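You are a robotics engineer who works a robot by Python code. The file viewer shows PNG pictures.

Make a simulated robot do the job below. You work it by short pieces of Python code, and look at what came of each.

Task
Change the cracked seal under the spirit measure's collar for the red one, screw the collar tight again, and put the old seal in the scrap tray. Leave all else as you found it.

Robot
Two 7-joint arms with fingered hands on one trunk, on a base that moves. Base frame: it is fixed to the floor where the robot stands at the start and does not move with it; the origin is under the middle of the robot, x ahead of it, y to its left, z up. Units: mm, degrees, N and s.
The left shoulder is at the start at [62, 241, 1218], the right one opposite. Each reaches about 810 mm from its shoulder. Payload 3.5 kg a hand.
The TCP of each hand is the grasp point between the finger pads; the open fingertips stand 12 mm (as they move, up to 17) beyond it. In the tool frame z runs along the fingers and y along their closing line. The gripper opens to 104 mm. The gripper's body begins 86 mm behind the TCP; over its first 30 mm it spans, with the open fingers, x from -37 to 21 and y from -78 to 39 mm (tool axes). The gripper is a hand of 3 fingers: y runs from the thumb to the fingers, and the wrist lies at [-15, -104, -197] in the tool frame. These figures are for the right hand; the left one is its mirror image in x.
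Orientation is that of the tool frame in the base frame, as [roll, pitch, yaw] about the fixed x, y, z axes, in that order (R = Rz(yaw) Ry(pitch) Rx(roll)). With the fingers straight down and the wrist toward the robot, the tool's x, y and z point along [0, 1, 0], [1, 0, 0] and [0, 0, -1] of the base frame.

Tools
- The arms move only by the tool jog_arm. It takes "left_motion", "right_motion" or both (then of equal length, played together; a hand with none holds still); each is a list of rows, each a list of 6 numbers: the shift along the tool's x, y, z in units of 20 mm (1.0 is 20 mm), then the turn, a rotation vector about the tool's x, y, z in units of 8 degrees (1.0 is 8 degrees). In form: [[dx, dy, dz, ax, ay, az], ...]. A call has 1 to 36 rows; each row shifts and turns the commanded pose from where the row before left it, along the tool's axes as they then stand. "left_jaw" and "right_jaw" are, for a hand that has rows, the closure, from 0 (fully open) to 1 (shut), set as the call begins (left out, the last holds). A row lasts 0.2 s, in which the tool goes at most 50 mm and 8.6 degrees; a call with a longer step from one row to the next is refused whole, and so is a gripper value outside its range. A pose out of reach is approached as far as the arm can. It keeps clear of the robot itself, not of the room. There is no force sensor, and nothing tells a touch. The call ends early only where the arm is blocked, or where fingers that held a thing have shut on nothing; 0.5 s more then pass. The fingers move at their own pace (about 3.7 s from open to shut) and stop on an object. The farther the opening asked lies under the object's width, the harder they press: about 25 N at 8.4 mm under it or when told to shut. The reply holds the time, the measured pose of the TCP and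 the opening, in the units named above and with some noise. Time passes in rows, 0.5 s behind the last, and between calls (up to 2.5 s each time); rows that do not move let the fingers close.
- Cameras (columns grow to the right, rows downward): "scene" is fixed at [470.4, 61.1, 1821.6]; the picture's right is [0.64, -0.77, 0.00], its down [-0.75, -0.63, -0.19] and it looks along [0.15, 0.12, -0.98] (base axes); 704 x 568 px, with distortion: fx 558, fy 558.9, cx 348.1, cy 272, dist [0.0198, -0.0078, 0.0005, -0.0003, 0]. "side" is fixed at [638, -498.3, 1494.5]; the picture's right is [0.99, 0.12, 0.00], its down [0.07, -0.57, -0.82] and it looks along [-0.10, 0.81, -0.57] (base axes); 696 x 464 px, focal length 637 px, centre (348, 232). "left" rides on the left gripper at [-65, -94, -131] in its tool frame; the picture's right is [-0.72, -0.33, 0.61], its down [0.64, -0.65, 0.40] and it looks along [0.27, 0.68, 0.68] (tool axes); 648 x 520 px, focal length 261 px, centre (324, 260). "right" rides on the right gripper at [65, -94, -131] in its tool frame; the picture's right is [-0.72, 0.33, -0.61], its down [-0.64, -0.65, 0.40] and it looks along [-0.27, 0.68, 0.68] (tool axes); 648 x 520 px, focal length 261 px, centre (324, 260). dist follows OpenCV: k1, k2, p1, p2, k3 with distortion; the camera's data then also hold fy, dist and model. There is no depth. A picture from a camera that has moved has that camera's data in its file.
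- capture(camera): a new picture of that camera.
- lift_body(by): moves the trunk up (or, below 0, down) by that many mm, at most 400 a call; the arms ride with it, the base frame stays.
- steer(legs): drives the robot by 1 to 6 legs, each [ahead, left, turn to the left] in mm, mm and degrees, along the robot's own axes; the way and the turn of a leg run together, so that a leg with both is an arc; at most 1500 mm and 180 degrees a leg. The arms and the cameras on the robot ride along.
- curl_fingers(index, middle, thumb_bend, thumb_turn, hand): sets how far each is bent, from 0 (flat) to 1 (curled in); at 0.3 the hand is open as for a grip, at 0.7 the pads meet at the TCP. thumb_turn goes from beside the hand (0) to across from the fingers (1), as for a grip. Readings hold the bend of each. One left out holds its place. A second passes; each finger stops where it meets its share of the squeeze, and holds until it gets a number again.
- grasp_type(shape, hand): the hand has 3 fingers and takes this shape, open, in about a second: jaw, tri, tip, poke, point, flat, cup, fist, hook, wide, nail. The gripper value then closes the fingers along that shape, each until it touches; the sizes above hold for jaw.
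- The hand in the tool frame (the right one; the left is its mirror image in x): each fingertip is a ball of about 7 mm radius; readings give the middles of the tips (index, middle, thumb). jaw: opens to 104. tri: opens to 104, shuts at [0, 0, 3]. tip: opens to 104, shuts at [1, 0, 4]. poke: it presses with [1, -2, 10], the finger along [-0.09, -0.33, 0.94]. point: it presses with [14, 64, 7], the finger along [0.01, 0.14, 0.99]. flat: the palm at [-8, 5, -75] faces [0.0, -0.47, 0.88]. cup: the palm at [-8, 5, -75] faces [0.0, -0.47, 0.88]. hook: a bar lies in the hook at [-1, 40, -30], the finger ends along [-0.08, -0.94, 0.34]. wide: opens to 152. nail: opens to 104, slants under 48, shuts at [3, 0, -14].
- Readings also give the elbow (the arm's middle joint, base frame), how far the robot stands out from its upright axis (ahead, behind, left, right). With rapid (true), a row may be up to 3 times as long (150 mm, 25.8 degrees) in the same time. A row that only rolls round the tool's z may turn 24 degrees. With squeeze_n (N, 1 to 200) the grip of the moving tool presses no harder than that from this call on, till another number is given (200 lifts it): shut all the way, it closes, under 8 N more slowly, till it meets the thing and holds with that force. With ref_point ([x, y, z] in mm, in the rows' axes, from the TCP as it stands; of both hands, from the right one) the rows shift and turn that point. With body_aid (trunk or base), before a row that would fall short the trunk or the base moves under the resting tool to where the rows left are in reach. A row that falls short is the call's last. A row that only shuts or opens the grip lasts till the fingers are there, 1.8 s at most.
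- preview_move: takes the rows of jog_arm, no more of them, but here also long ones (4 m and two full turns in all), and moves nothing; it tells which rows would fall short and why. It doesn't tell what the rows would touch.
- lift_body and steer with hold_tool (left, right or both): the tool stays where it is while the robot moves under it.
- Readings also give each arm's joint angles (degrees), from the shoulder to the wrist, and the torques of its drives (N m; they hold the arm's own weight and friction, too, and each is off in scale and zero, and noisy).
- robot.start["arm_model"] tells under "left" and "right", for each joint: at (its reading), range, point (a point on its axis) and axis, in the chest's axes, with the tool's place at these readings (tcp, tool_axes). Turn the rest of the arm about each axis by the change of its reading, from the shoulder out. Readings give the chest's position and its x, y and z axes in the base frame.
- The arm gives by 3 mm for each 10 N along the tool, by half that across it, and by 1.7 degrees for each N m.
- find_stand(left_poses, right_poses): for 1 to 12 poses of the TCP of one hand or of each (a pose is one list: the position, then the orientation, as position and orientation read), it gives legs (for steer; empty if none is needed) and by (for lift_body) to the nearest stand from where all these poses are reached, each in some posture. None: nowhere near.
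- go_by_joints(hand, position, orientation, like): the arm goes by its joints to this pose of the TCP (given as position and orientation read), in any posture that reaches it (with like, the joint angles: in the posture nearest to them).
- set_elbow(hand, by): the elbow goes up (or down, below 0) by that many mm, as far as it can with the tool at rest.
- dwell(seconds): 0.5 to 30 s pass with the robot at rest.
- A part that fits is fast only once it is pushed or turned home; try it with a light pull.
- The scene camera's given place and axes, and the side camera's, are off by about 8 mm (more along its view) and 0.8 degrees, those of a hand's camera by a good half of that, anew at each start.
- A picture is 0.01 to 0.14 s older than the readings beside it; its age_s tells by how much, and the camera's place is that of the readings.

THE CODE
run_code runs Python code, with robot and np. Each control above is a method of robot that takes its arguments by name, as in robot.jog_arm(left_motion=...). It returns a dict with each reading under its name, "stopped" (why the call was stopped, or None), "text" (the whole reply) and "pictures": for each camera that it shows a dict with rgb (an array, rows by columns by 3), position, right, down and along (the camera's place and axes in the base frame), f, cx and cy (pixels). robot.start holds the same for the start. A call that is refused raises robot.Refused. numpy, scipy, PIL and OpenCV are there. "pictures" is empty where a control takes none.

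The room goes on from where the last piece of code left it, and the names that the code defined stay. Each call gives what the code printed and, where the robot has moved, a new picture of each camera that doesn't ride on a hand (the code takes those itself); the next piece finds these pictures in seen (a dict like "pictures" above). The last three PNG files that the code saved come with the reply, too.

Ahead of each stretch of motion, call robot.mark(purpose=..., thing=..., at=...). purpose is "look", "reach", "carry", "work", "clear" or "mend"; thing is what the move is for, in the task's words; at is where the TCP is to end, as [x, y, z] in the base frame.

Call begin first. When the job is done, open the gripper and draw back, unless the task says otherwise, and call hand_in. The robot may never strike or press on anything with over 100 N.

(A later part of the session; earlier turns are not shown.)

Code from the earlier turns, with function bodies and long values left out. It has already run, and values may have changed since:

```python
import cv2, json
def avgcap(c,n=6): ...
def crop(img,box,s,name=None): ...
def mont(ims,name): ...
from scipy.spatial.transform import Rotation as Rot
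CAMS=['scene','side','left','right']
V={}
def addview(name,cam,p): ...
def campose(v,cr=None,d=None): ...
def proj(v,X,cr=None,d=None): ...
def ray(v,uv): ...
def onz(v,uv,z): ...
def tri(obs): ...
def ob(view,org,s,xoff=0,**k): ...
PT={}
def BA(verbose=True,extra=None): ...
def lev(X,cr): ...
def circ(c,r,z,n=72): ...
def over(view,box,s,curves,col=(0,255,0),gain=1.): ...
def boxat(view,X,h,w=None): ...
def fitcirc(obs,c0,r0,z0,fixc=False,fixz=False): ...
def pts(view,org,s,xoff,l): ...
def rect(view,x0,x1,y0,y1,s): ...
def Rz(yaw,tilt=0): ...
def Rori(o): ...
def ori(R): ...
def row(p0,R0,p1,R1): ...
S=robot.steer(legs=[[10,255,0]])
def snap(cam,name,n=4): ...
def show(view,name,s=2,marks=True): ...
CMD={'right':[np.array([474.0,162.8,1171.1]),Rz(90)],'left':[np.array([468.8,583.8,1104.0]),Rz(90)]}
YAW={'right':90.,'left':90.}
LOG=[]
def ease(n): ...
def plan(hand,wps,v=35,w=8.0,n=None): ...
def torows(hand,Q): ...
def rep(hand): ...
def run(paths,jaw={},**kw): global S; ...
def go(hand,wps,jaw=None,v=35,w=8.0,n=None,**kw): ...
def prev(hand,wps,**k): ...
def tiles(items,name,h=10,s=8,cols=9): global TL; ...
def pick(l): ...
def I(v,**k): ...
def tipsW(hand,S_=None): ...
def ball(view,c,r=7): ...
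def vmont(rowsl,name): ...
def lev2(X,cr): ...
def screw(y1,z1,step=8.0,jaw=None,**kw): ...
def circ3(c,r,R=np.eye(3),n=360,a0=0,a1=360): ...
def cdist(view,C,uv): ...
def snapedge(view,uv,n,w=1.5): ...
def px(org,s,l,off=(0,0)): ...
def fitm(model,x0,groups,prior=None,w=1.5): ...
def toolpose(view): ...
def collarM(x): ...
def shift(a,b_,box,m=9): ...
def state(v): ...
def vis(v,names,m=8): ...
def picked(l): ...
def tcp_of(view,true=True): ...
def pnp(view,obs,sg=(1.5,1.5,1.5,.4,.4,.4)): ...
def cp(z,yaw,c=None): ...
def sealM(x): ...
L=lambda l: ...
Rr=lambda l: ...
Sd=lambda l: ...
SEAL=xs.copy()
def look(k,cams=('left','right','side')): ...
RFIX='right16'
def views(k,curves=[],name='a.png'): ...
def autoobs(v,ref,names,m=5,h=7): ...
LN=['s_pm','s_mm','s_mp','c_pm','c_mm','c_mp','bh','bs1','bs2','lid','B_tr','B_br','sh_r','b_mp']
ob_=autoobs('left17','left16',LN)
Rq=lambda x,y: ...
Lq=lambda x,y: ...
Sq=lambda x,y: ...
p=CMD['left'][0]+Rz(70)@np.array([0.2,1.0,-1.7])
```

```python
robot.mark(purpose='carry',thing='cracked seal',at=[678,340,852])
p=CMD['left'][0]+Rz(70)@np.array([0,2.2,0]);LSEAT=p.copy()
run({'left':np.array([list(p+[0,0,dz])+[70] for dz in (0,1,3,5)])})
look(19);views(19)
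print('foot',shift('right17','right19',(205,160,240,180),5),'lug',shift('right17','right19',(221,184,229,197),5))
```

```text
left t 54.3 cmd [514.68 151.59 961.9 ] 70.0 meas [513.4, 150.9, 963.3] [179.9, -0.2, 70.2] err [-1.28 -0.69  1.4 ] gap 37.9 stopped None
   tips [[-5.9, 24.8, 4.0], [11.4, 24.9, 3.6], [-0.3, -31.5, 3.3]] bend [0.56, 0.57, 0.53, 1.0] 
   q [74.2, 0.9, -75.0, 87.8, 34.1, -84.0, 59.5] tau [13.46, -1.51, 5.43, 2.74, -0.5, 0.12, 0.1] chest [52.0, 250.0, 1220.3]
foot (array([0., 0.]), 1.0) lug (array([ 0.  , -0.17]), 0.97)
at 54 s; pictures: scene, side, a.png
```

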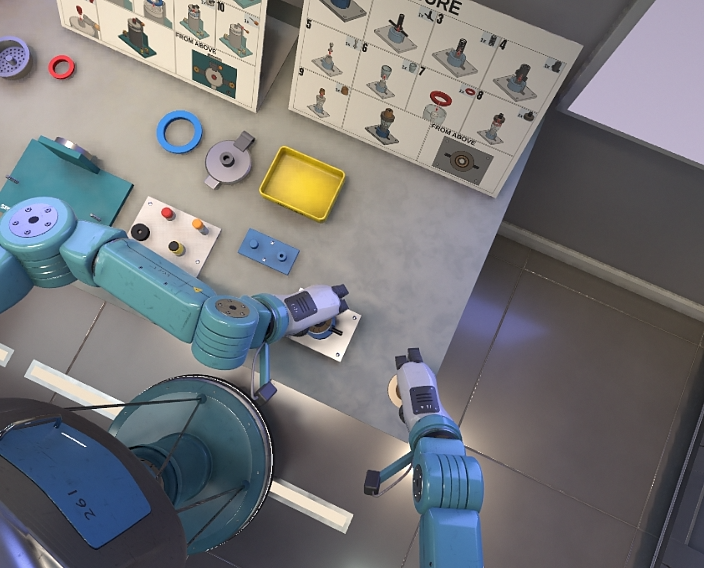

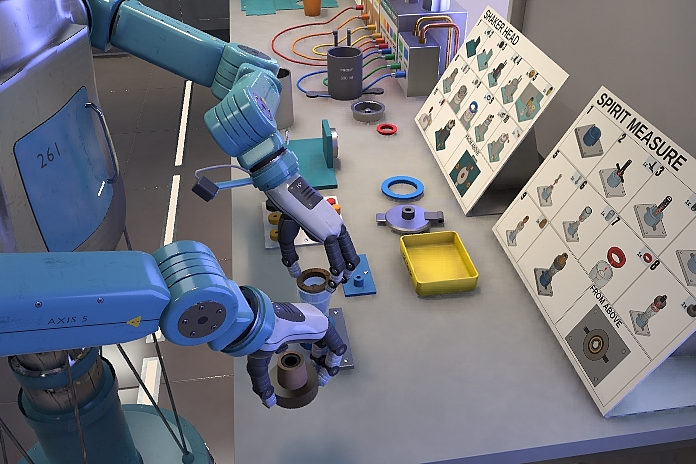

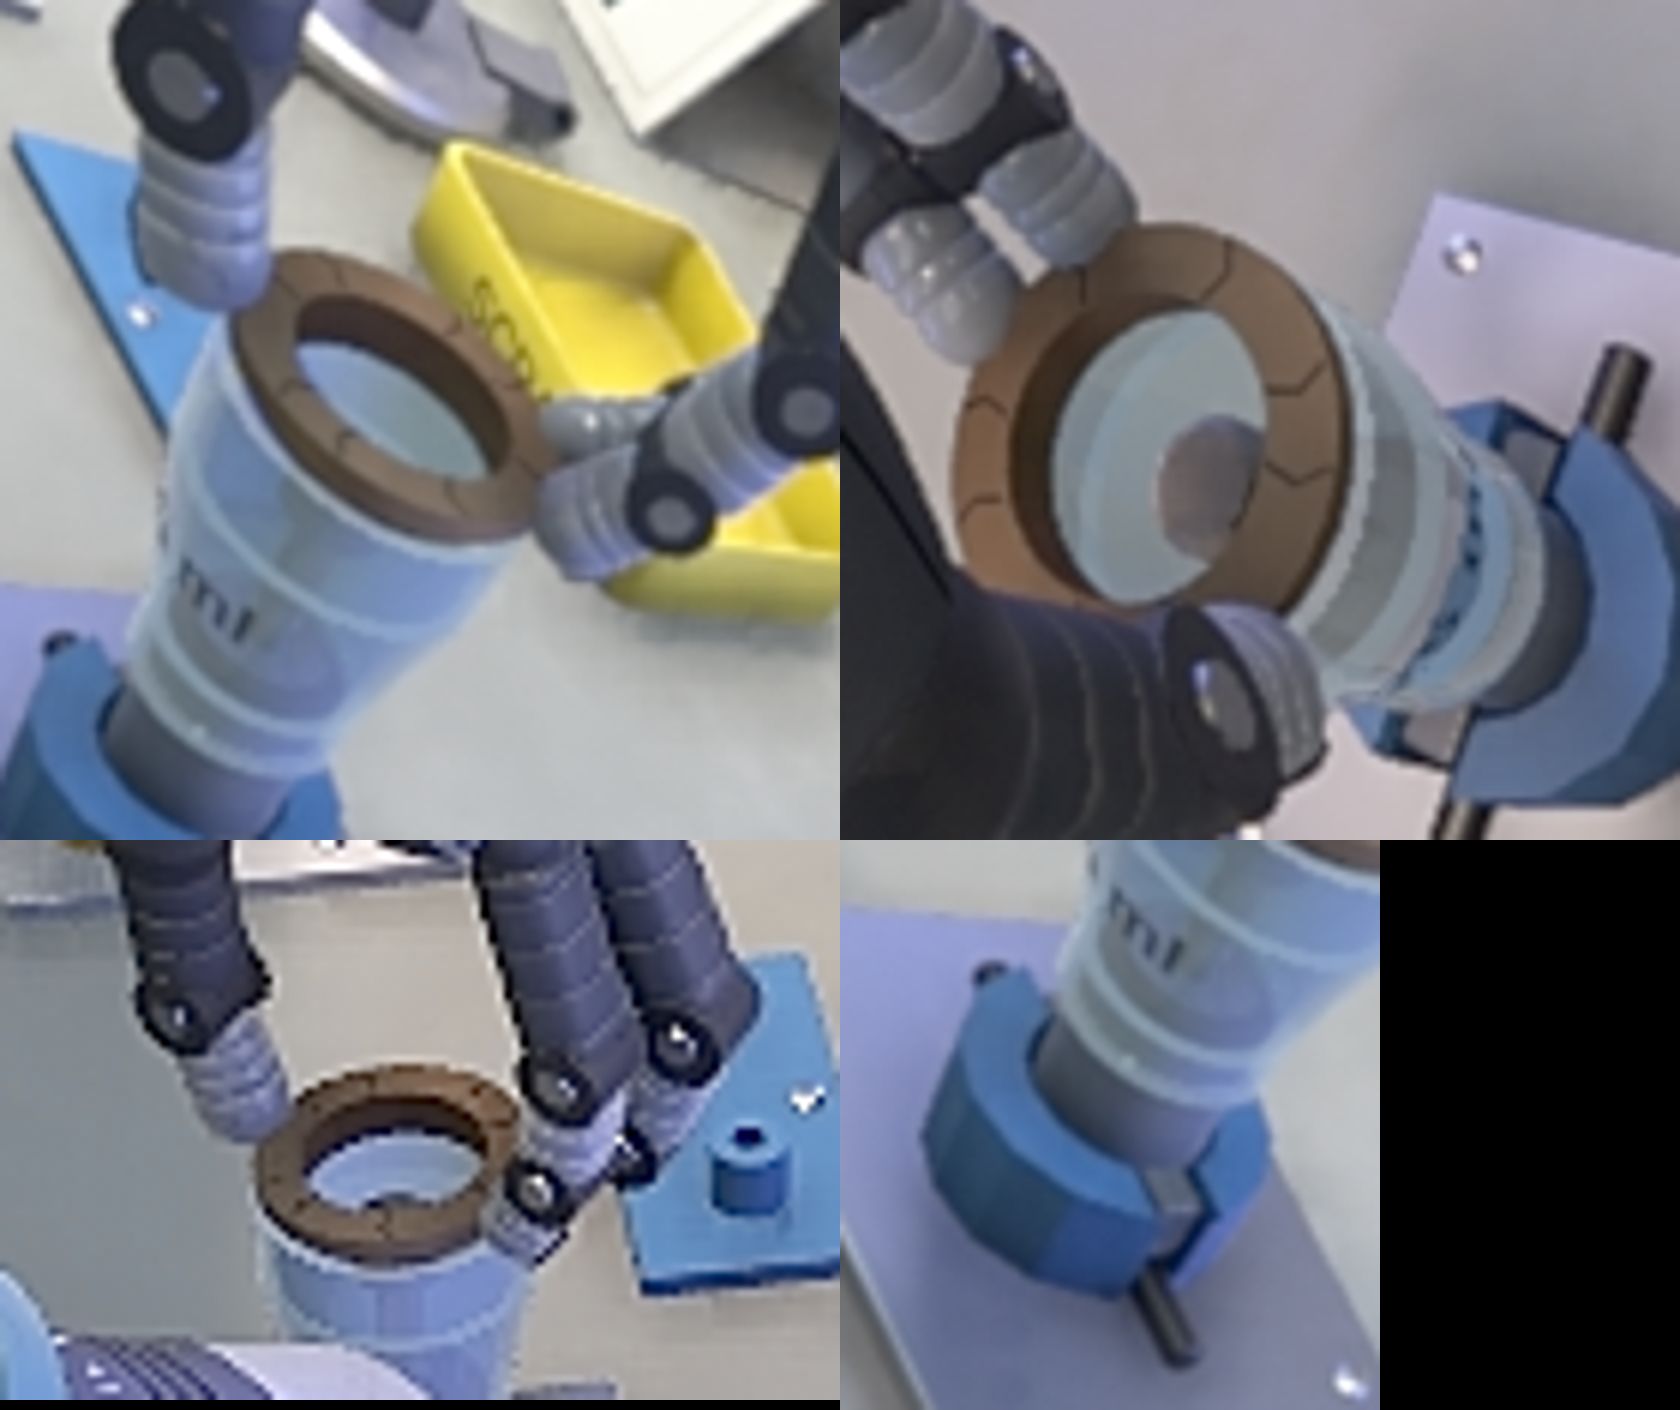

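```python
ZT=PT['c_pp'][2]-8
rim=tri({'scene0':(1275/4.5,20+572/4.5),'side0':(240+1290/6,90+851/6),'left0':(150+812/4.5,200+312/4.5)})
tr=np.array([onz('scene0',(x/4.5,20+y/4.5),rim[2]) for x,y in [(1272,562),(1560,692),(1452,915),(1160,775)]]);TC=tr.mean(0)
fl=tri({'scene0':(1283/4.5,20+603/4.5),'side0':(240+1282/6,90+925/6),'left0':(150+848/4.5,200+335/4.5)})
print(ZT,rim,TC,np.linalg.norm(tr-np.roll(tr,1,0),axis=1),fl)
tg=np.r_[TC[:2],857.5]+Rz(40)@np.array([-1,-5,0])
p=CMD['left'][0]
wps=[(p[0],p[1],980,70),(p[0]+35,p[1]+40,988,64),(tg[0]-8,tg[1]-9,915,42),(tg[0],tg[1],882,40)]
prev('left',wps,v=30)
go('left',wps,v=30)
look(20,CAMS)
cvs=[np.linspace(tr[i],tr[i-1],30) for i in range(4)]
vmont([[over('left20',(250,200,520,440),4,cvs,gain=1.3),over('side20',(380,190,500,310),6,cvs)]],'a.png')
vmont([[over('right20',(185,45,325,185),6,[],gain=1.4),over('side20',(280,255,350,320),9,[],gain=1.3),over('scene20',(295,295,345,345),10,[])]],'b.png')
```

```text
836.6078281429637 [708.3  411.57 865.24] [679.12 339.65 865.24] [ 99.25 128.71 101.29 129.91] [707.37 410.61 839.17]
every row is in reach
left fingertips at the last pose, as now bent (base frame): [[686.0, 319.0, 878.0], [699.0, 331.0, 878.0], [655.0, 366.0, 879.0]]
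left t 56.6 cmd [675.14 342.84 882.  ] 40.0 meas [657.2, 323.8, 930.1] [-180.0, -0.1, 43.7] err [-17.94 -19.04  48.1 ] gap 21.1 stopped stopped in row 10 (left hand): the held thing left the tool; the commanded pose is now the measured one
   tips [[-6.4, 16.7, 4.8], [11.1, 18.0, 4.1], [-0.1, -20.4, 2.5]] bend [0.62, 0.62, 0.6, 1.0] 
   q [75.3, 15.9, -64.1, 56.6, 70.0, -57.8, -13.1] tau [16.14, 0.2, 4.38, 2.88, -0.03, 0.49, 0.14] chest [50.3, 250.2, 1218.8]
Traceback (most recent call last):
  File "code39", line 11, in <module>
    go('left',wps,v=30)
    ~~^^^^^^^^^^^^^^^^^
  File "code9", line 44, in go
    run({hand:plan(hand,wps,v,w,n)},{} if jaw is None else {hand:jaw},**kw)
    ~~~^^^^^^^^^^^^^^^^^^^^^^^^^^^^^^^^^^^^^^^^^^^^^^^^^^^^^^^^^^^^^^^^^^^^
  File "code9", line 42, in run
    if S['stopped']: raise RuntimeError(S['stopped'])
                     ^^^^^^^^^^^^^^^^^^^^^^^^^^^^^^^^
RuntimeError: stopped in row 10 (left hand): the held thing left the tool; the commanded pose is now the measured one
at 57 s; pictures: scene, side
```

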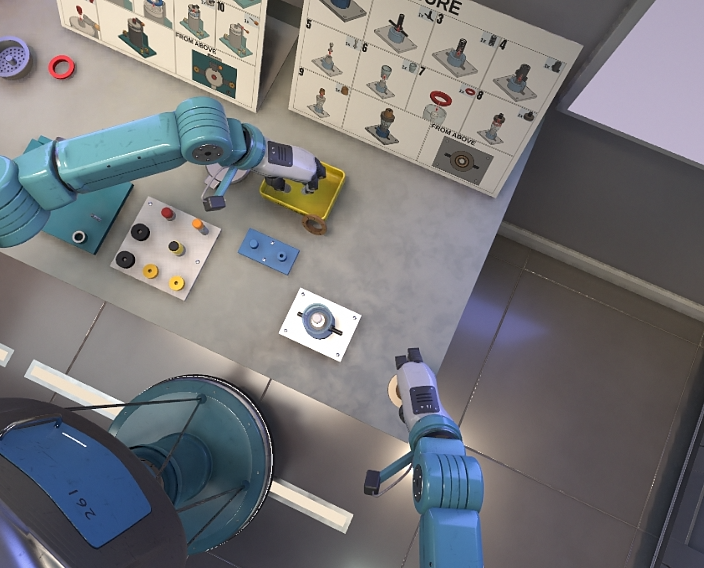

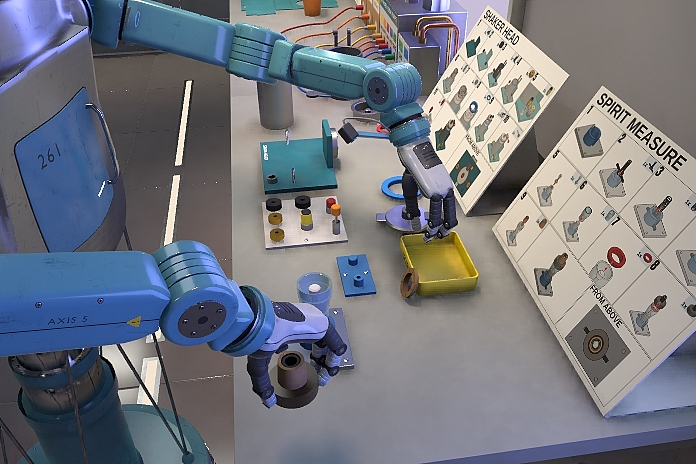

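```python
print(S['text'])
CMD['left']=[np.array(S['left_position']),Rori(S['left_orientation'])];YAW['left']=S['left_orientation'][2]
look(20,CAMS)
X=onz('scene20',(315,225),855);print(X)
bx={c:boxat(c+'20',X,h) for c,h in [('left',55),('right',30),('side',30),('scene',30)]};print(bx)
vmont([[over('left20',bx['left'],7,[],gain=1.3),over('right20',bx['right'],12,[],gain=1.3)],[over('side20',bx['side'],12,[],gain=1.3),over('scene20',bx['scene'],12,[],gain=1.3)]],'a.png')
show('left20','b.png')
print('tray',shift('side0','side20',(440,262,482,300),5),shift('scene0','scene20',(328,165,350,215),5))
```

```text
time_s: 56.6
left_position: [657.2, 323.8, 930.1]
left_orientation: [-180.0, -0.1, 43.7]
left_finger_gap: 21.1
left_shape: jaw
left_bend: [0.62, 0.62, 0.6, 1.0]
left_fingertips: [[-6.4, 16.7, 4.8], [11.1, 18.0, 4.1], [-0.1, -20.4, 2.5]]
left_joint angles: [75.3, 15.9, -64.1, 56.6, 70.0, -57.8, -13.1]
left_joint torques: [16.14, 0.2, 4.38, 2.88, -0.03, 0.49, 0.14]
left_elbow: [356.3, 547.9, 1118.1]
right_position: [519.9, -23.1, 951.1]
right_orientation: [179.9, 0.2, 134.8]
right_finger_gap: 41.5
right_shape: jaw
right_bend: [0.53, 0.55, 0.55, 1.0]
right_fingertips: [[6.0, 29.2, 4.2], [-11.0, 26.9, 4.6], [0.3, -33.8, 3.3]]
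right_joint angles: [110.7, 62.7, -121.3, 102.8, 99.4, -33.4, -11.6]
right_joint torques: [7.07, -2.57, 8.2, -0.28, 0.35, 0.83, -0.03]
right_elbow: [228.7, -248.0, 1239.7]
left joints allow a turn about the tool's z of: [20.0, -100.0]
trunk travel left (down, up): [-314.0, 441.0]
robot x, y, heading: [12.0, 249.8, 0.2]
stands out: [700.0, 240.0, 375.0, 570.0]
chest position: [50.3, 250.2, 1218.8]
chest axes: [[0.9932, 0.0001, -0.1167], [-0.0001, 1.0, 0.0001], [0.1167, -0.0001, 0.9932]]
stopped in row 10 (left hand): the held thing left the tool; the commanded pose is now the measured one
[637.1 274.2 855. ]
{'left': (364, 226, 474, 336), 'right': (253, 102, 313, 162), 'side': (379, 255, 439, 315), 'scene': (285, 195, 345, 255)}
tray (array([0.17, 0.17]), 0.88) (array([0.17, 0.  ]), 0.86)
at 57 s; pictures: a.png, b.png
```

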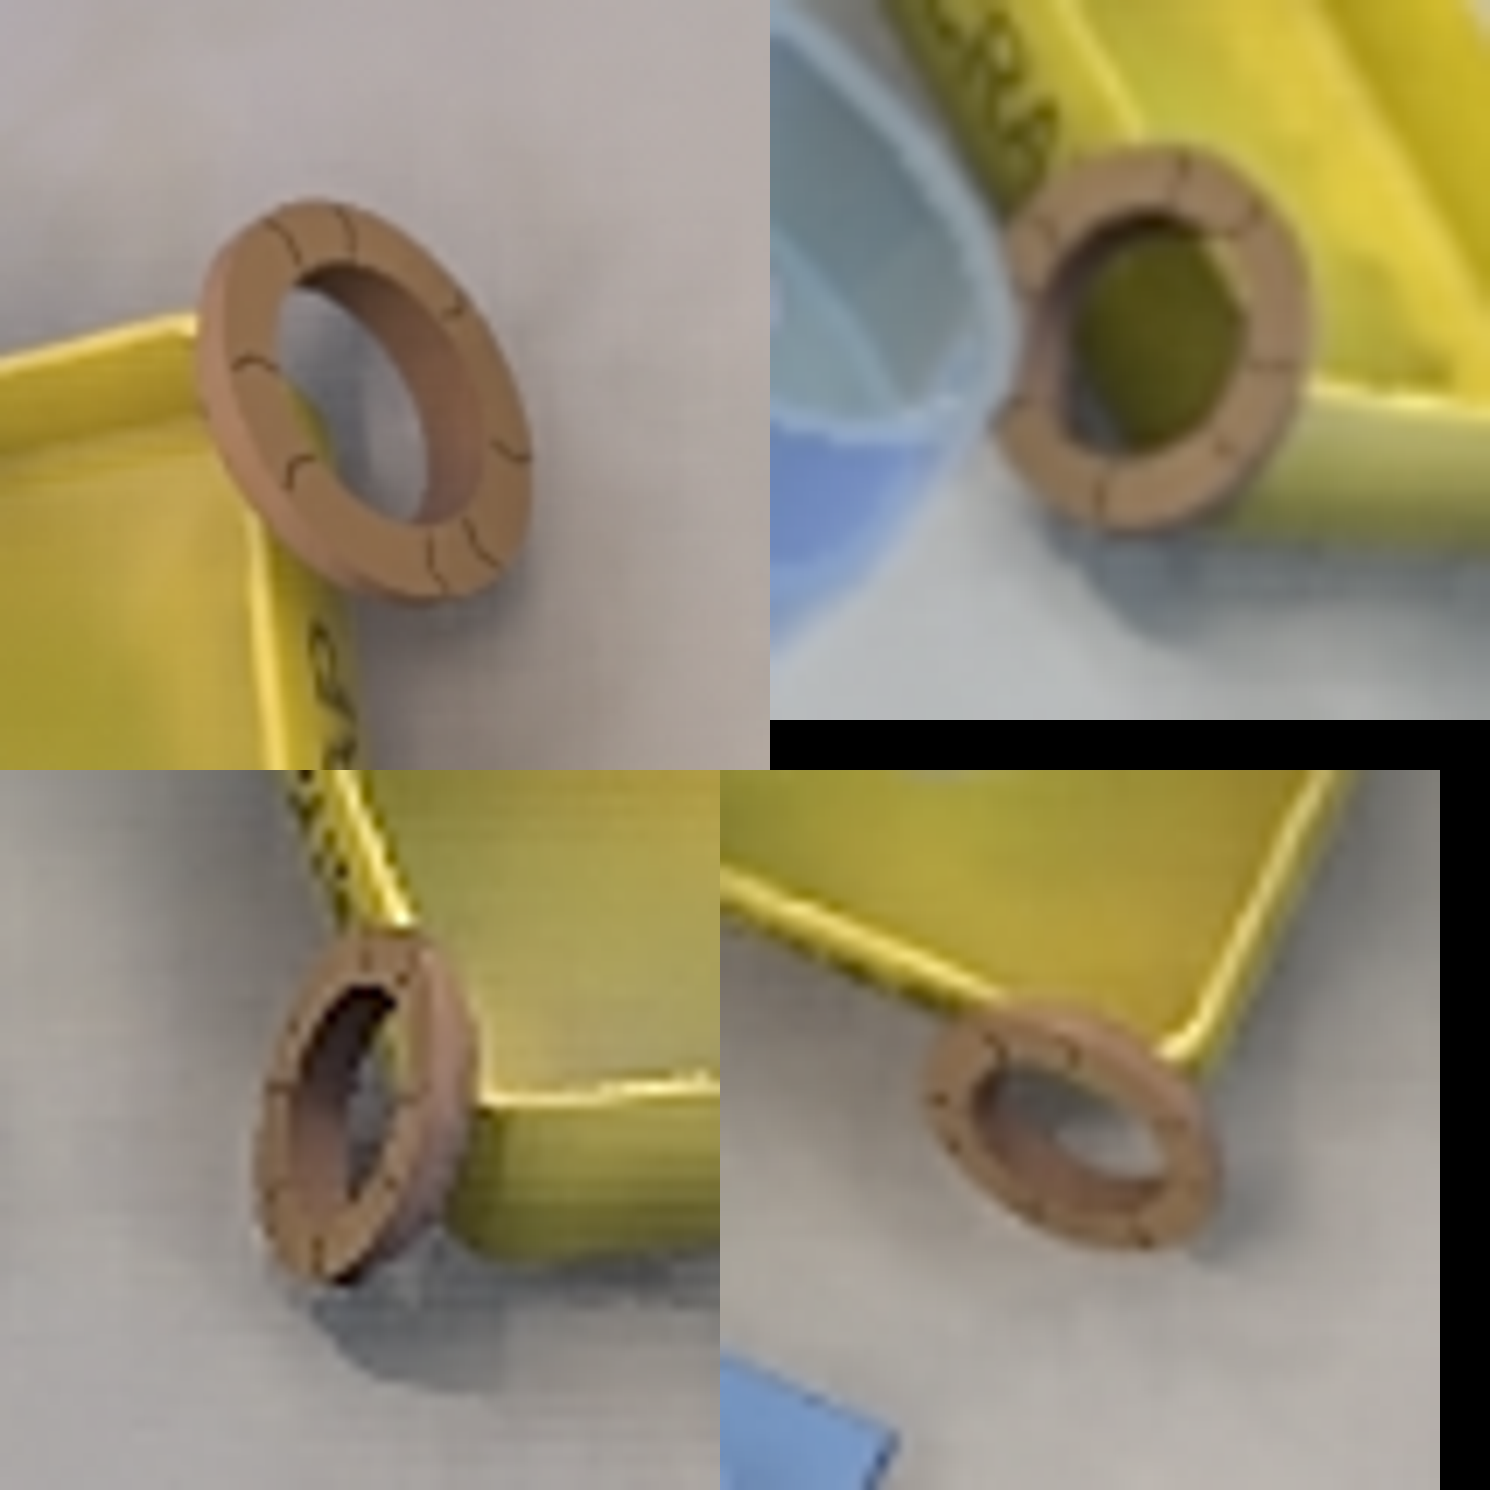

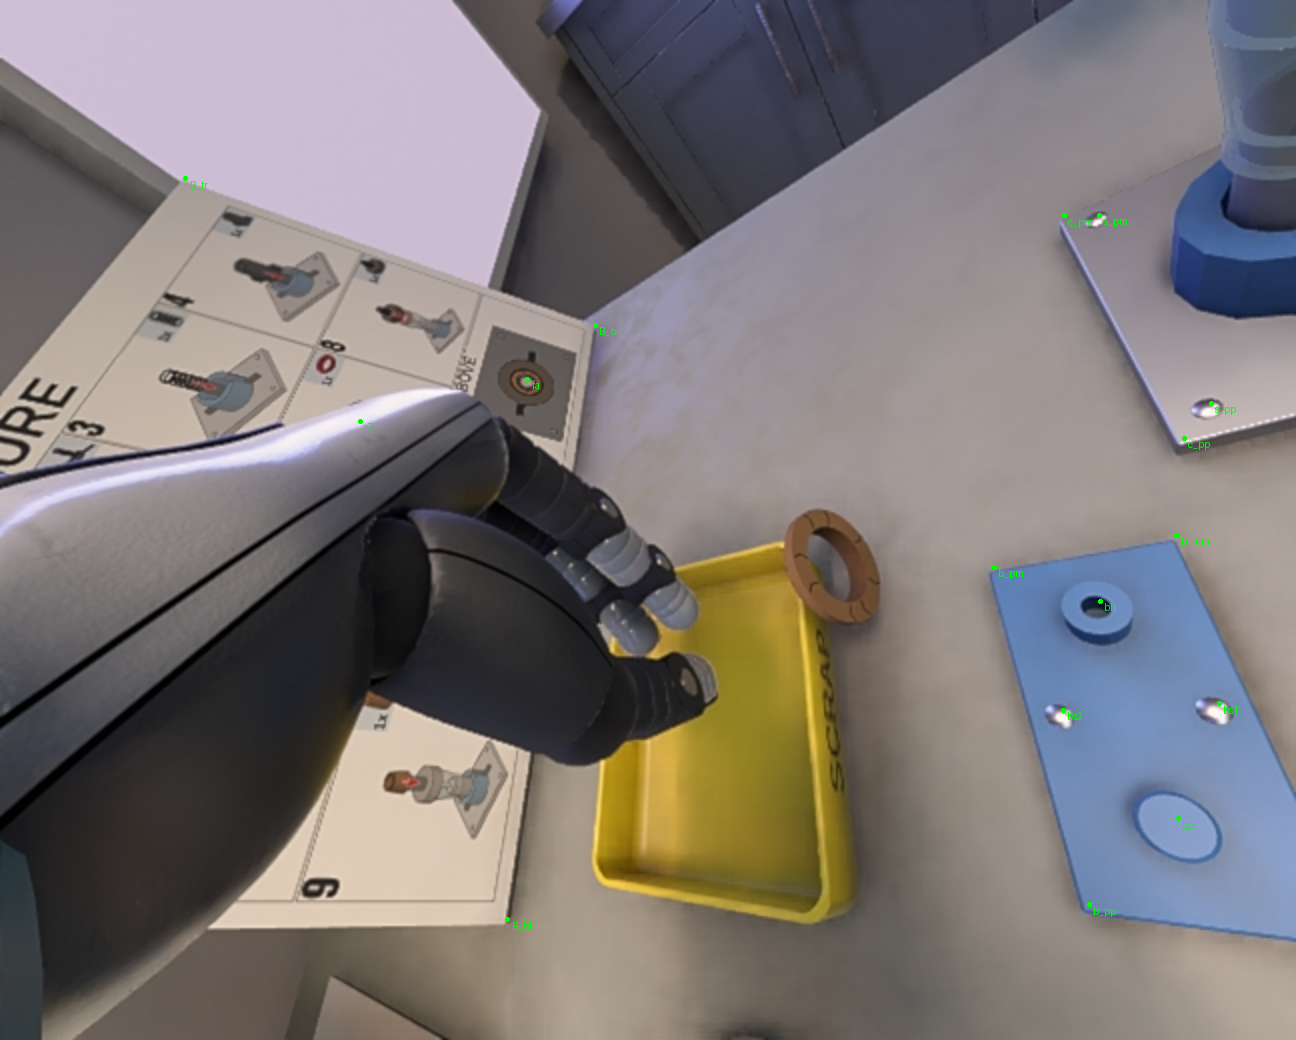

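```python
it=[('left20',n,proj('left20',PT[n])) for n in ['s_pm','s_pp','c_pp','c_pm','bh','bs1','bs2','b_pm','b_mm','b_pp','B_tr','B_br','B_bl','fa']]
tiles(it,'a.png',h=10,s=8,cols=7)
def seal6(x):
    R=Rot.from_rotvec(np.radians([x[3],x[4],0])).as_matrix();c=x[:3];z=R[:,2]
    return {'out':circ3(c,24.1,R),'in':circ3(c,16,R),'outb':circ3(c-z*3,24.1,R),'inb':circ3(c-z*8.1,16,R)}
Lm=lambda l:px((290,250),6,l,(840,0));Rm=lambda l:px((185,45),6,l)
for k in ('18','19'):
    ob_=autoobs('left'+k,'left17',LN);pnp('left'+k,ob_)
g=[('left18','out',Lm([(948,490),(965,390),(1170,216),(1260,250),(1322,350),(1328,470),(1285,570)])),('left18','in',Lm([(1004,460),(1050,345),(1160,287),(1240,335),(1257,440),(1205,555),(1120,598),(1030,555)])),
('right18','out',Rm([(280,256),(370,286),(460,355),(480,532),(380,510),(290,450),(225,375)])),('right18','in',Rm([(270,340),(310,300),(390,330),(460,398),(484,465),(440,491),(360,460),(295,395)]))]
x18=fitm(seal6,[508.5,153.5,950,0,0],g)
g=[('left19','out',Lm([(952,495),(970,395),(1178,222),(1268,256),(1332,358),(1338,478),(1294,578)])),('left19','in',Lm([(1008,465),(1055,350),(1168,293),(1249,342),(1266,448),(1212,562),(1125,604),(1035,562)])),
('right19','out',Rm([(305,246),(397,277),(487,346),(505,524),(406,502),(316,442),(251,366)])),('right19','in',Rm([(296,331),(336,291),(416,321),(487,390),(510,457),(466,483),(386,452),(321,386)]))]
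x19=fitm(seal6,[510.5,153.5,954,0,0],g)
ims=[]
for k,x,i in(('18',x18,-2),('19',x19,-1)):
    p,R=tcp_of('left'+k);print(k,'seal in tool(cam)',R.T@(x[:3]-p))
Ls=[l for l in LOG if abs(l[1]['time_s']-53.3)<.05 or abs(l[1]['time_s']-54.3)<.05]
for k,l in zip(('18','19'),Ls):
    T=tipsW('left',l[1]);print(T)
    ims.append(over('right'+k,(195,65,305,155),8,[ball('right'+k,t) for t in T],gain=1.4))
mont(ims,'b.png')
```

```text
left18 true [512.76 150.82 957.12] true-read [ 0.42 -1.12  0.62] rot [ 0.03  0.02 -0.14] rms 0.06
left19 true [515.5  149.79 961.37] true-read [ 1.55 -0.96 -0.38] rot [ 0.1  -0.03 -0.04] rms 0.07
fit [508.98 153.29 950.31  -0.72  -1.42] sd [0.14 0.1  0.15 0.36 0.42] rms px 0.5
fit [511.18 152.43 953.76  -0.18  -2.99] sd [0.13 0.1  0.13 0.34 0.42] rms px 0.51
18 seal in tool(cam) [ 1.05 -4.41  6.81]
19 seal in tool(cam) [ 1.01 -4.98  7.6 ]
[[534.04 137.84 954.93]
 [539.09 153.34 955.48]
 [481.77 162.4  955.34]]
[[534.75 136.96 959.32]
 [540.7  153.2  959.78]
 [483.67 161.3  959.94]]
at 57 s; pictures: a.png, b.png
```

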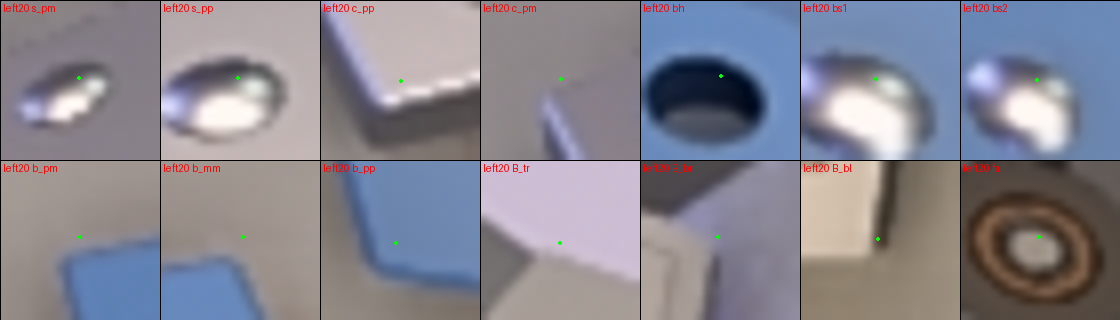

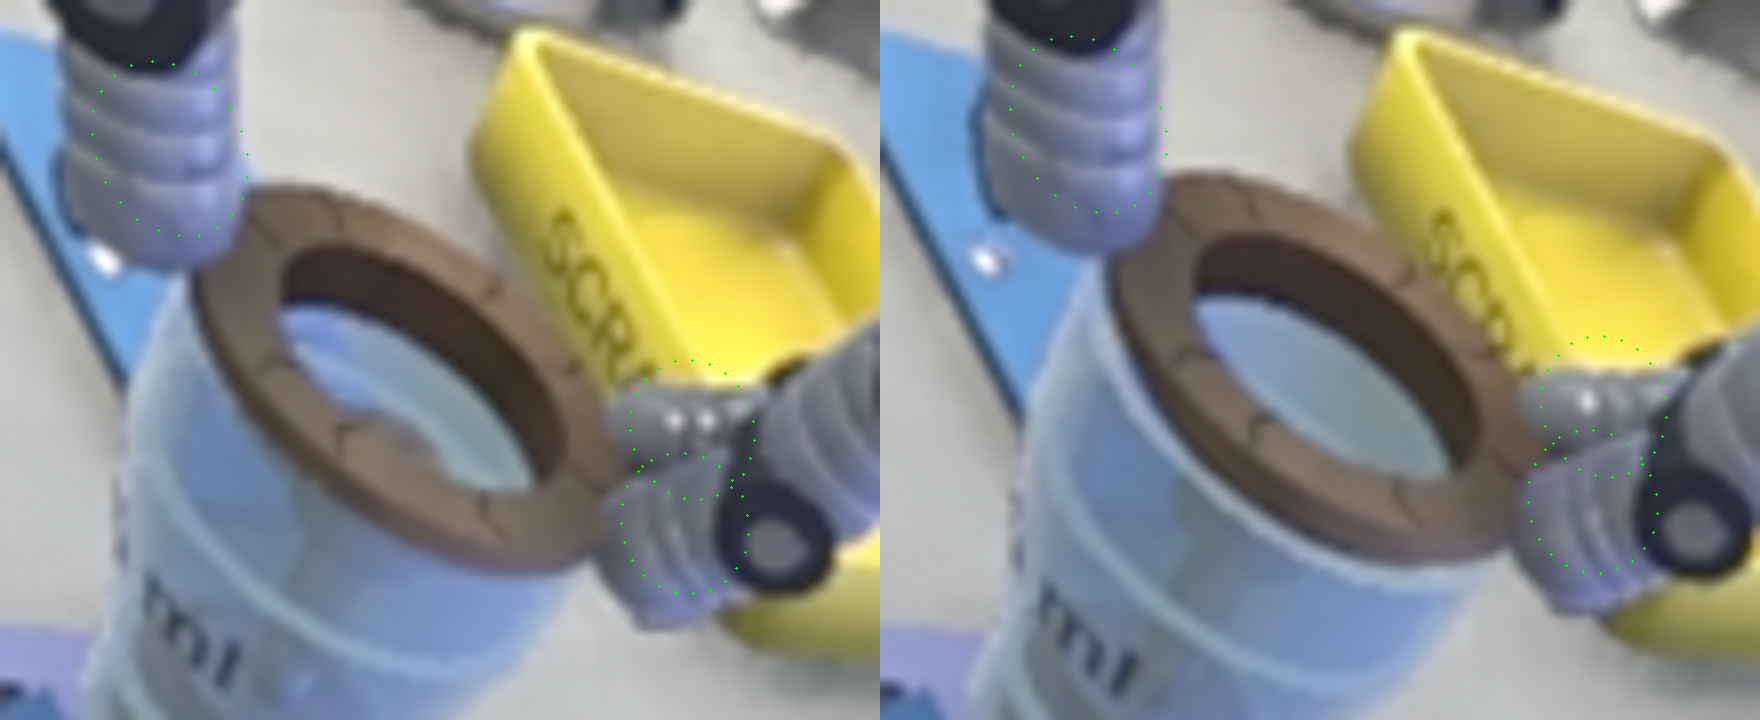

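```python
PK=picked([(63,95),(222,100),(382,105),(544,94),(705,98),(860,108),(1022,102),(67,262),(234,260),(379,268),(533,256),(716,246),(870,256),(1035,248)])
for v,ob_ in PK.items(): pnp(v,ob_)
A=lambda l:px((364,226),7,l);B_=lambda l:px((253,102),12,l,(770,0));C_=lambda l:px((379,255),12,l,(0,770));D_=lambda l:px((285,195),12,l,(720,770))
g=[('left20','out',A([(320,198),(420,245),(495,340),(532,460),(500,575),(222,340),(262,470),(350,565)])),('left20','in',A([(276,340),(330,262),(420,305),(478,410),(470,500),(400,522),(320,450)])),('left20','inb',A([(350,305),(405,375),(428,470)])),
('right20','out',B_([(1170,143),(1285,230),(1313,330),(1260,470),(1130,533),(1020,470)])),('right20','in',B_([(1160,212),(1247,310),(1200,430),(1110,455),(1070,250)])),
('side20','out',C_([(254,1170),(280,1040),(340,945),(290,1270)])),('scene20','out',D_([(922,1090),(980,1190),(1100,1248),(1210,1210)]))]
xl=fitm(seal6,[636,274,858,17,-56],g)
Rl=Rot.from_rotvec(np.radians([xl[3],xl[4],0])).as_matrix();nl=Rl[:,2];up=np.array([0,0,1.])-nl*nl[2];up/=np.linalg.norm(up);lat=np.cross(up,nl)
print('normal',nl,'tilt',np.degrees(np.arccos(nl[2])),'azimuth of back',np.degrees(np.arctan2(-nl[1],-nl[0])),'lowest',min(c[:,2].min() for c in seal6(xl).values()),'lat',lat)
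cv=[c[::6] for c in seal6(xl).values()]
vmont([[over('left20',bx['left'],7,cv,gain=1.3),over('right20',bx['right'],12,cv,gain=1.3)],[over('side20',bx['side'],12,cv,gain=1.3),over('scene20',bx['scene'],12,cv,gain=1.3)]],'a.png')
for uv in [A([(258,560)])[0],A([(270,760)])[0],(411,440),A([(190,322)])[0],A([(10,367)])[0]]:
    X=onz('left20',uv,865);print('rim',X,'in ring axes (lat,up,normal)',np.array([lat,up,nl])@(X-xl[:3]))
```

```text
left20 true [657.34 320.98 929.22] true-read [-0.76 -2.26  0.15] rot [ 0.12  0.06 -0.09] rms 0.44
fit [634.62 273.53 859.64  18.93 -64.12] sd [0.13 0.12 0.28 0.49 0.45] rms px 0.38
normal [-0.88 -0.26  0.39] tilt 66.8606422434937 azimuth of back 16.448663583367754 lowest 836.3050378399894 lat [ 0.28 -0.96 -0.  ]
rim [643.27 296.05 865.  ] in ring axes (lat,up,normal) [-19.14  10.69 -11.38]
rim [638.01 317.3  865.  ] in ring axes (lat,up,normal) [-41.02  11.07 -12.28]
rim [621.11 379.92 865.  ] in ring axes (lat,up,normal) [-105.86   11.67  -13.68]
rim [657.2  267.88 865.  ] in ring axes (lat,up,normal) [ 11.82  12.8  -16.33]
rim [681.1 274.7 865. ] in ring axes (lat,up,normal) [ 12.04  22.57 -39.19]
at 57 s; pictures: a.png
```

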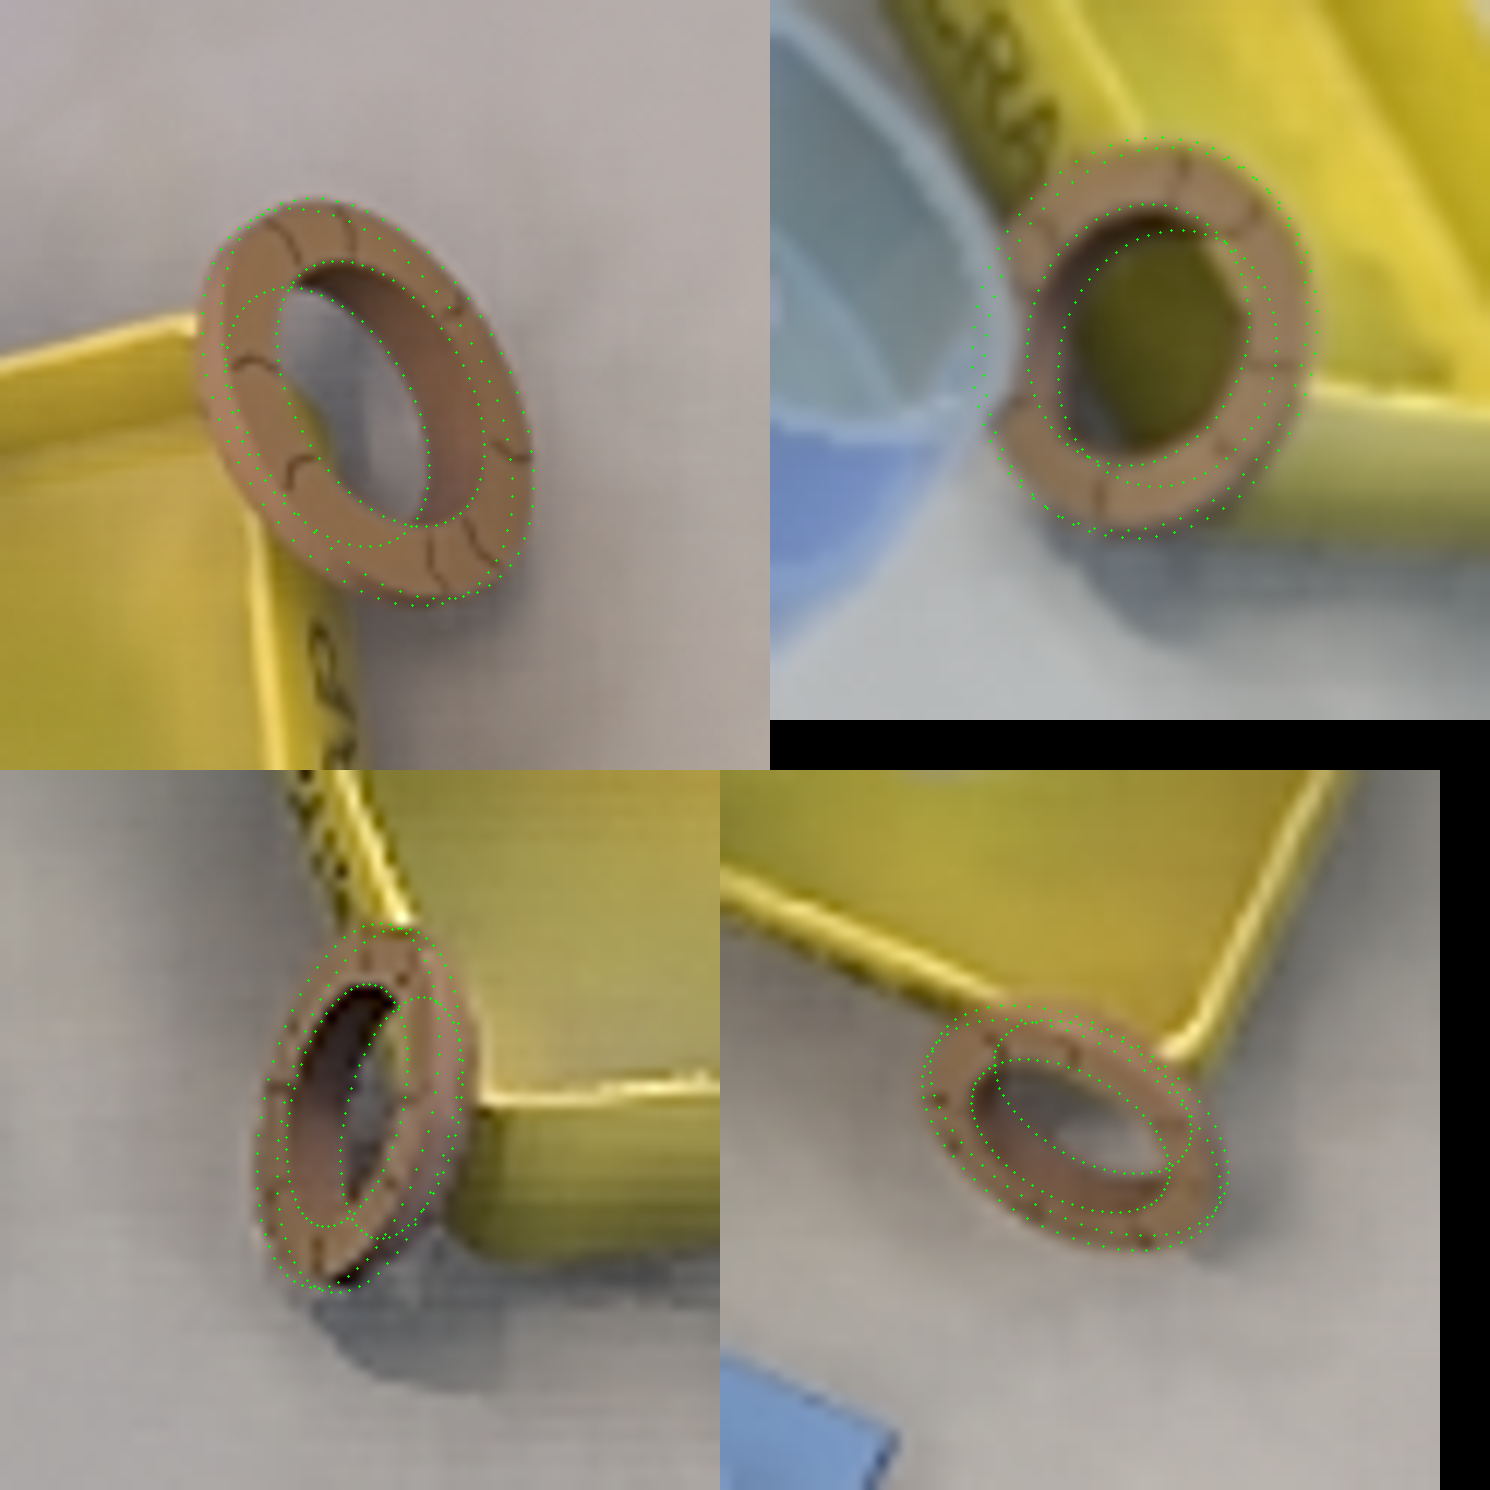

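```python
nb=np.array([-nl[0],-nl[1],0]);nb/=np.linalg.norm(nb)
G=np.r_[xl[:2],877.5]+12*nb
off=np.array([1.5,1.1,0.9]);print(G)
wps=[list(G+off+[0,0,25])+[106.4]]
prev('left',wps+[list(G+off)+[106.4]])
robot.mark(purpose='mend',thing='cracked seal',at=[round(float(a)) for a in G])
go('left',wps,jaw=0.69)
look(21,CAMS)
it=[('left21',n,proj('left21',PT[n])) for n in ['s_pm','s_pp','c_pp','c_pm','bh','bs1','bs2','b_pm','b_mm','b_pp','b_mp','B_tr','B_br','fa','r7','ws','lid','w_pm']]
tiles([i for i in it if 5<i[2][0]<643 and 5<i[2][1]<515],'a.png',h=10,s=8,cols=7)
show('left21','b.png')
T=tipsW('left')
vmont([[over('left21',boxat('left21',G,70),6,cv,gain=1.3),over('right21',boxat('right21',G+[0,0,8],42),10,cv+[ball('right21',t) for t in T],gain=1.3)],[over('side21',boxat('side21',G+[0,0,8],35),10,cv+[ball('side21',t) for t in T],gain=1.3)]],'c.png')
print(boxat('left21',G,70),boxat('right21',G+[0,0,8],42),boxat('side21',G+[0,0,8],35))
```

```text
[646.13 276.93 877.5 ]
every row is in reach
left fingertips at the last pose, as now bent (base frame): [[656.0, 274.0, 873.0], [653.0, 291.0, 873.0], [635.0, 274.0, 875.0]]
left t 59.6 cmd [647.63 278.03 903.4 ] 106.4 meas [647.6, 278.4, 902.5] [-179.7, -0.1, 107.0] err [-0.03  0.37 -0.9 ] gap 31.6 stopped None
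   tips [[-5.5, 22.1, 3.6], [11.2, 23.1, 4.2], [0.1, -23.5, 3.1]] bend [0.58, 0.58, 0.58, 1.0] 
   q [73.1, 0.2, -70.4, 56.6, 25.2, -79.0, 71.3] tau [14.43, -1.23, 3.41, 3.26, -0.69, 0.09, 0.18] chest [51.7, 249.2, 1221.0]
(283, 256, 423, 396) (256, 76, 340, 160) (381, 234, 451, 304)
at 60 s; pictures: scene, side, a.png, b.png, c.png
```

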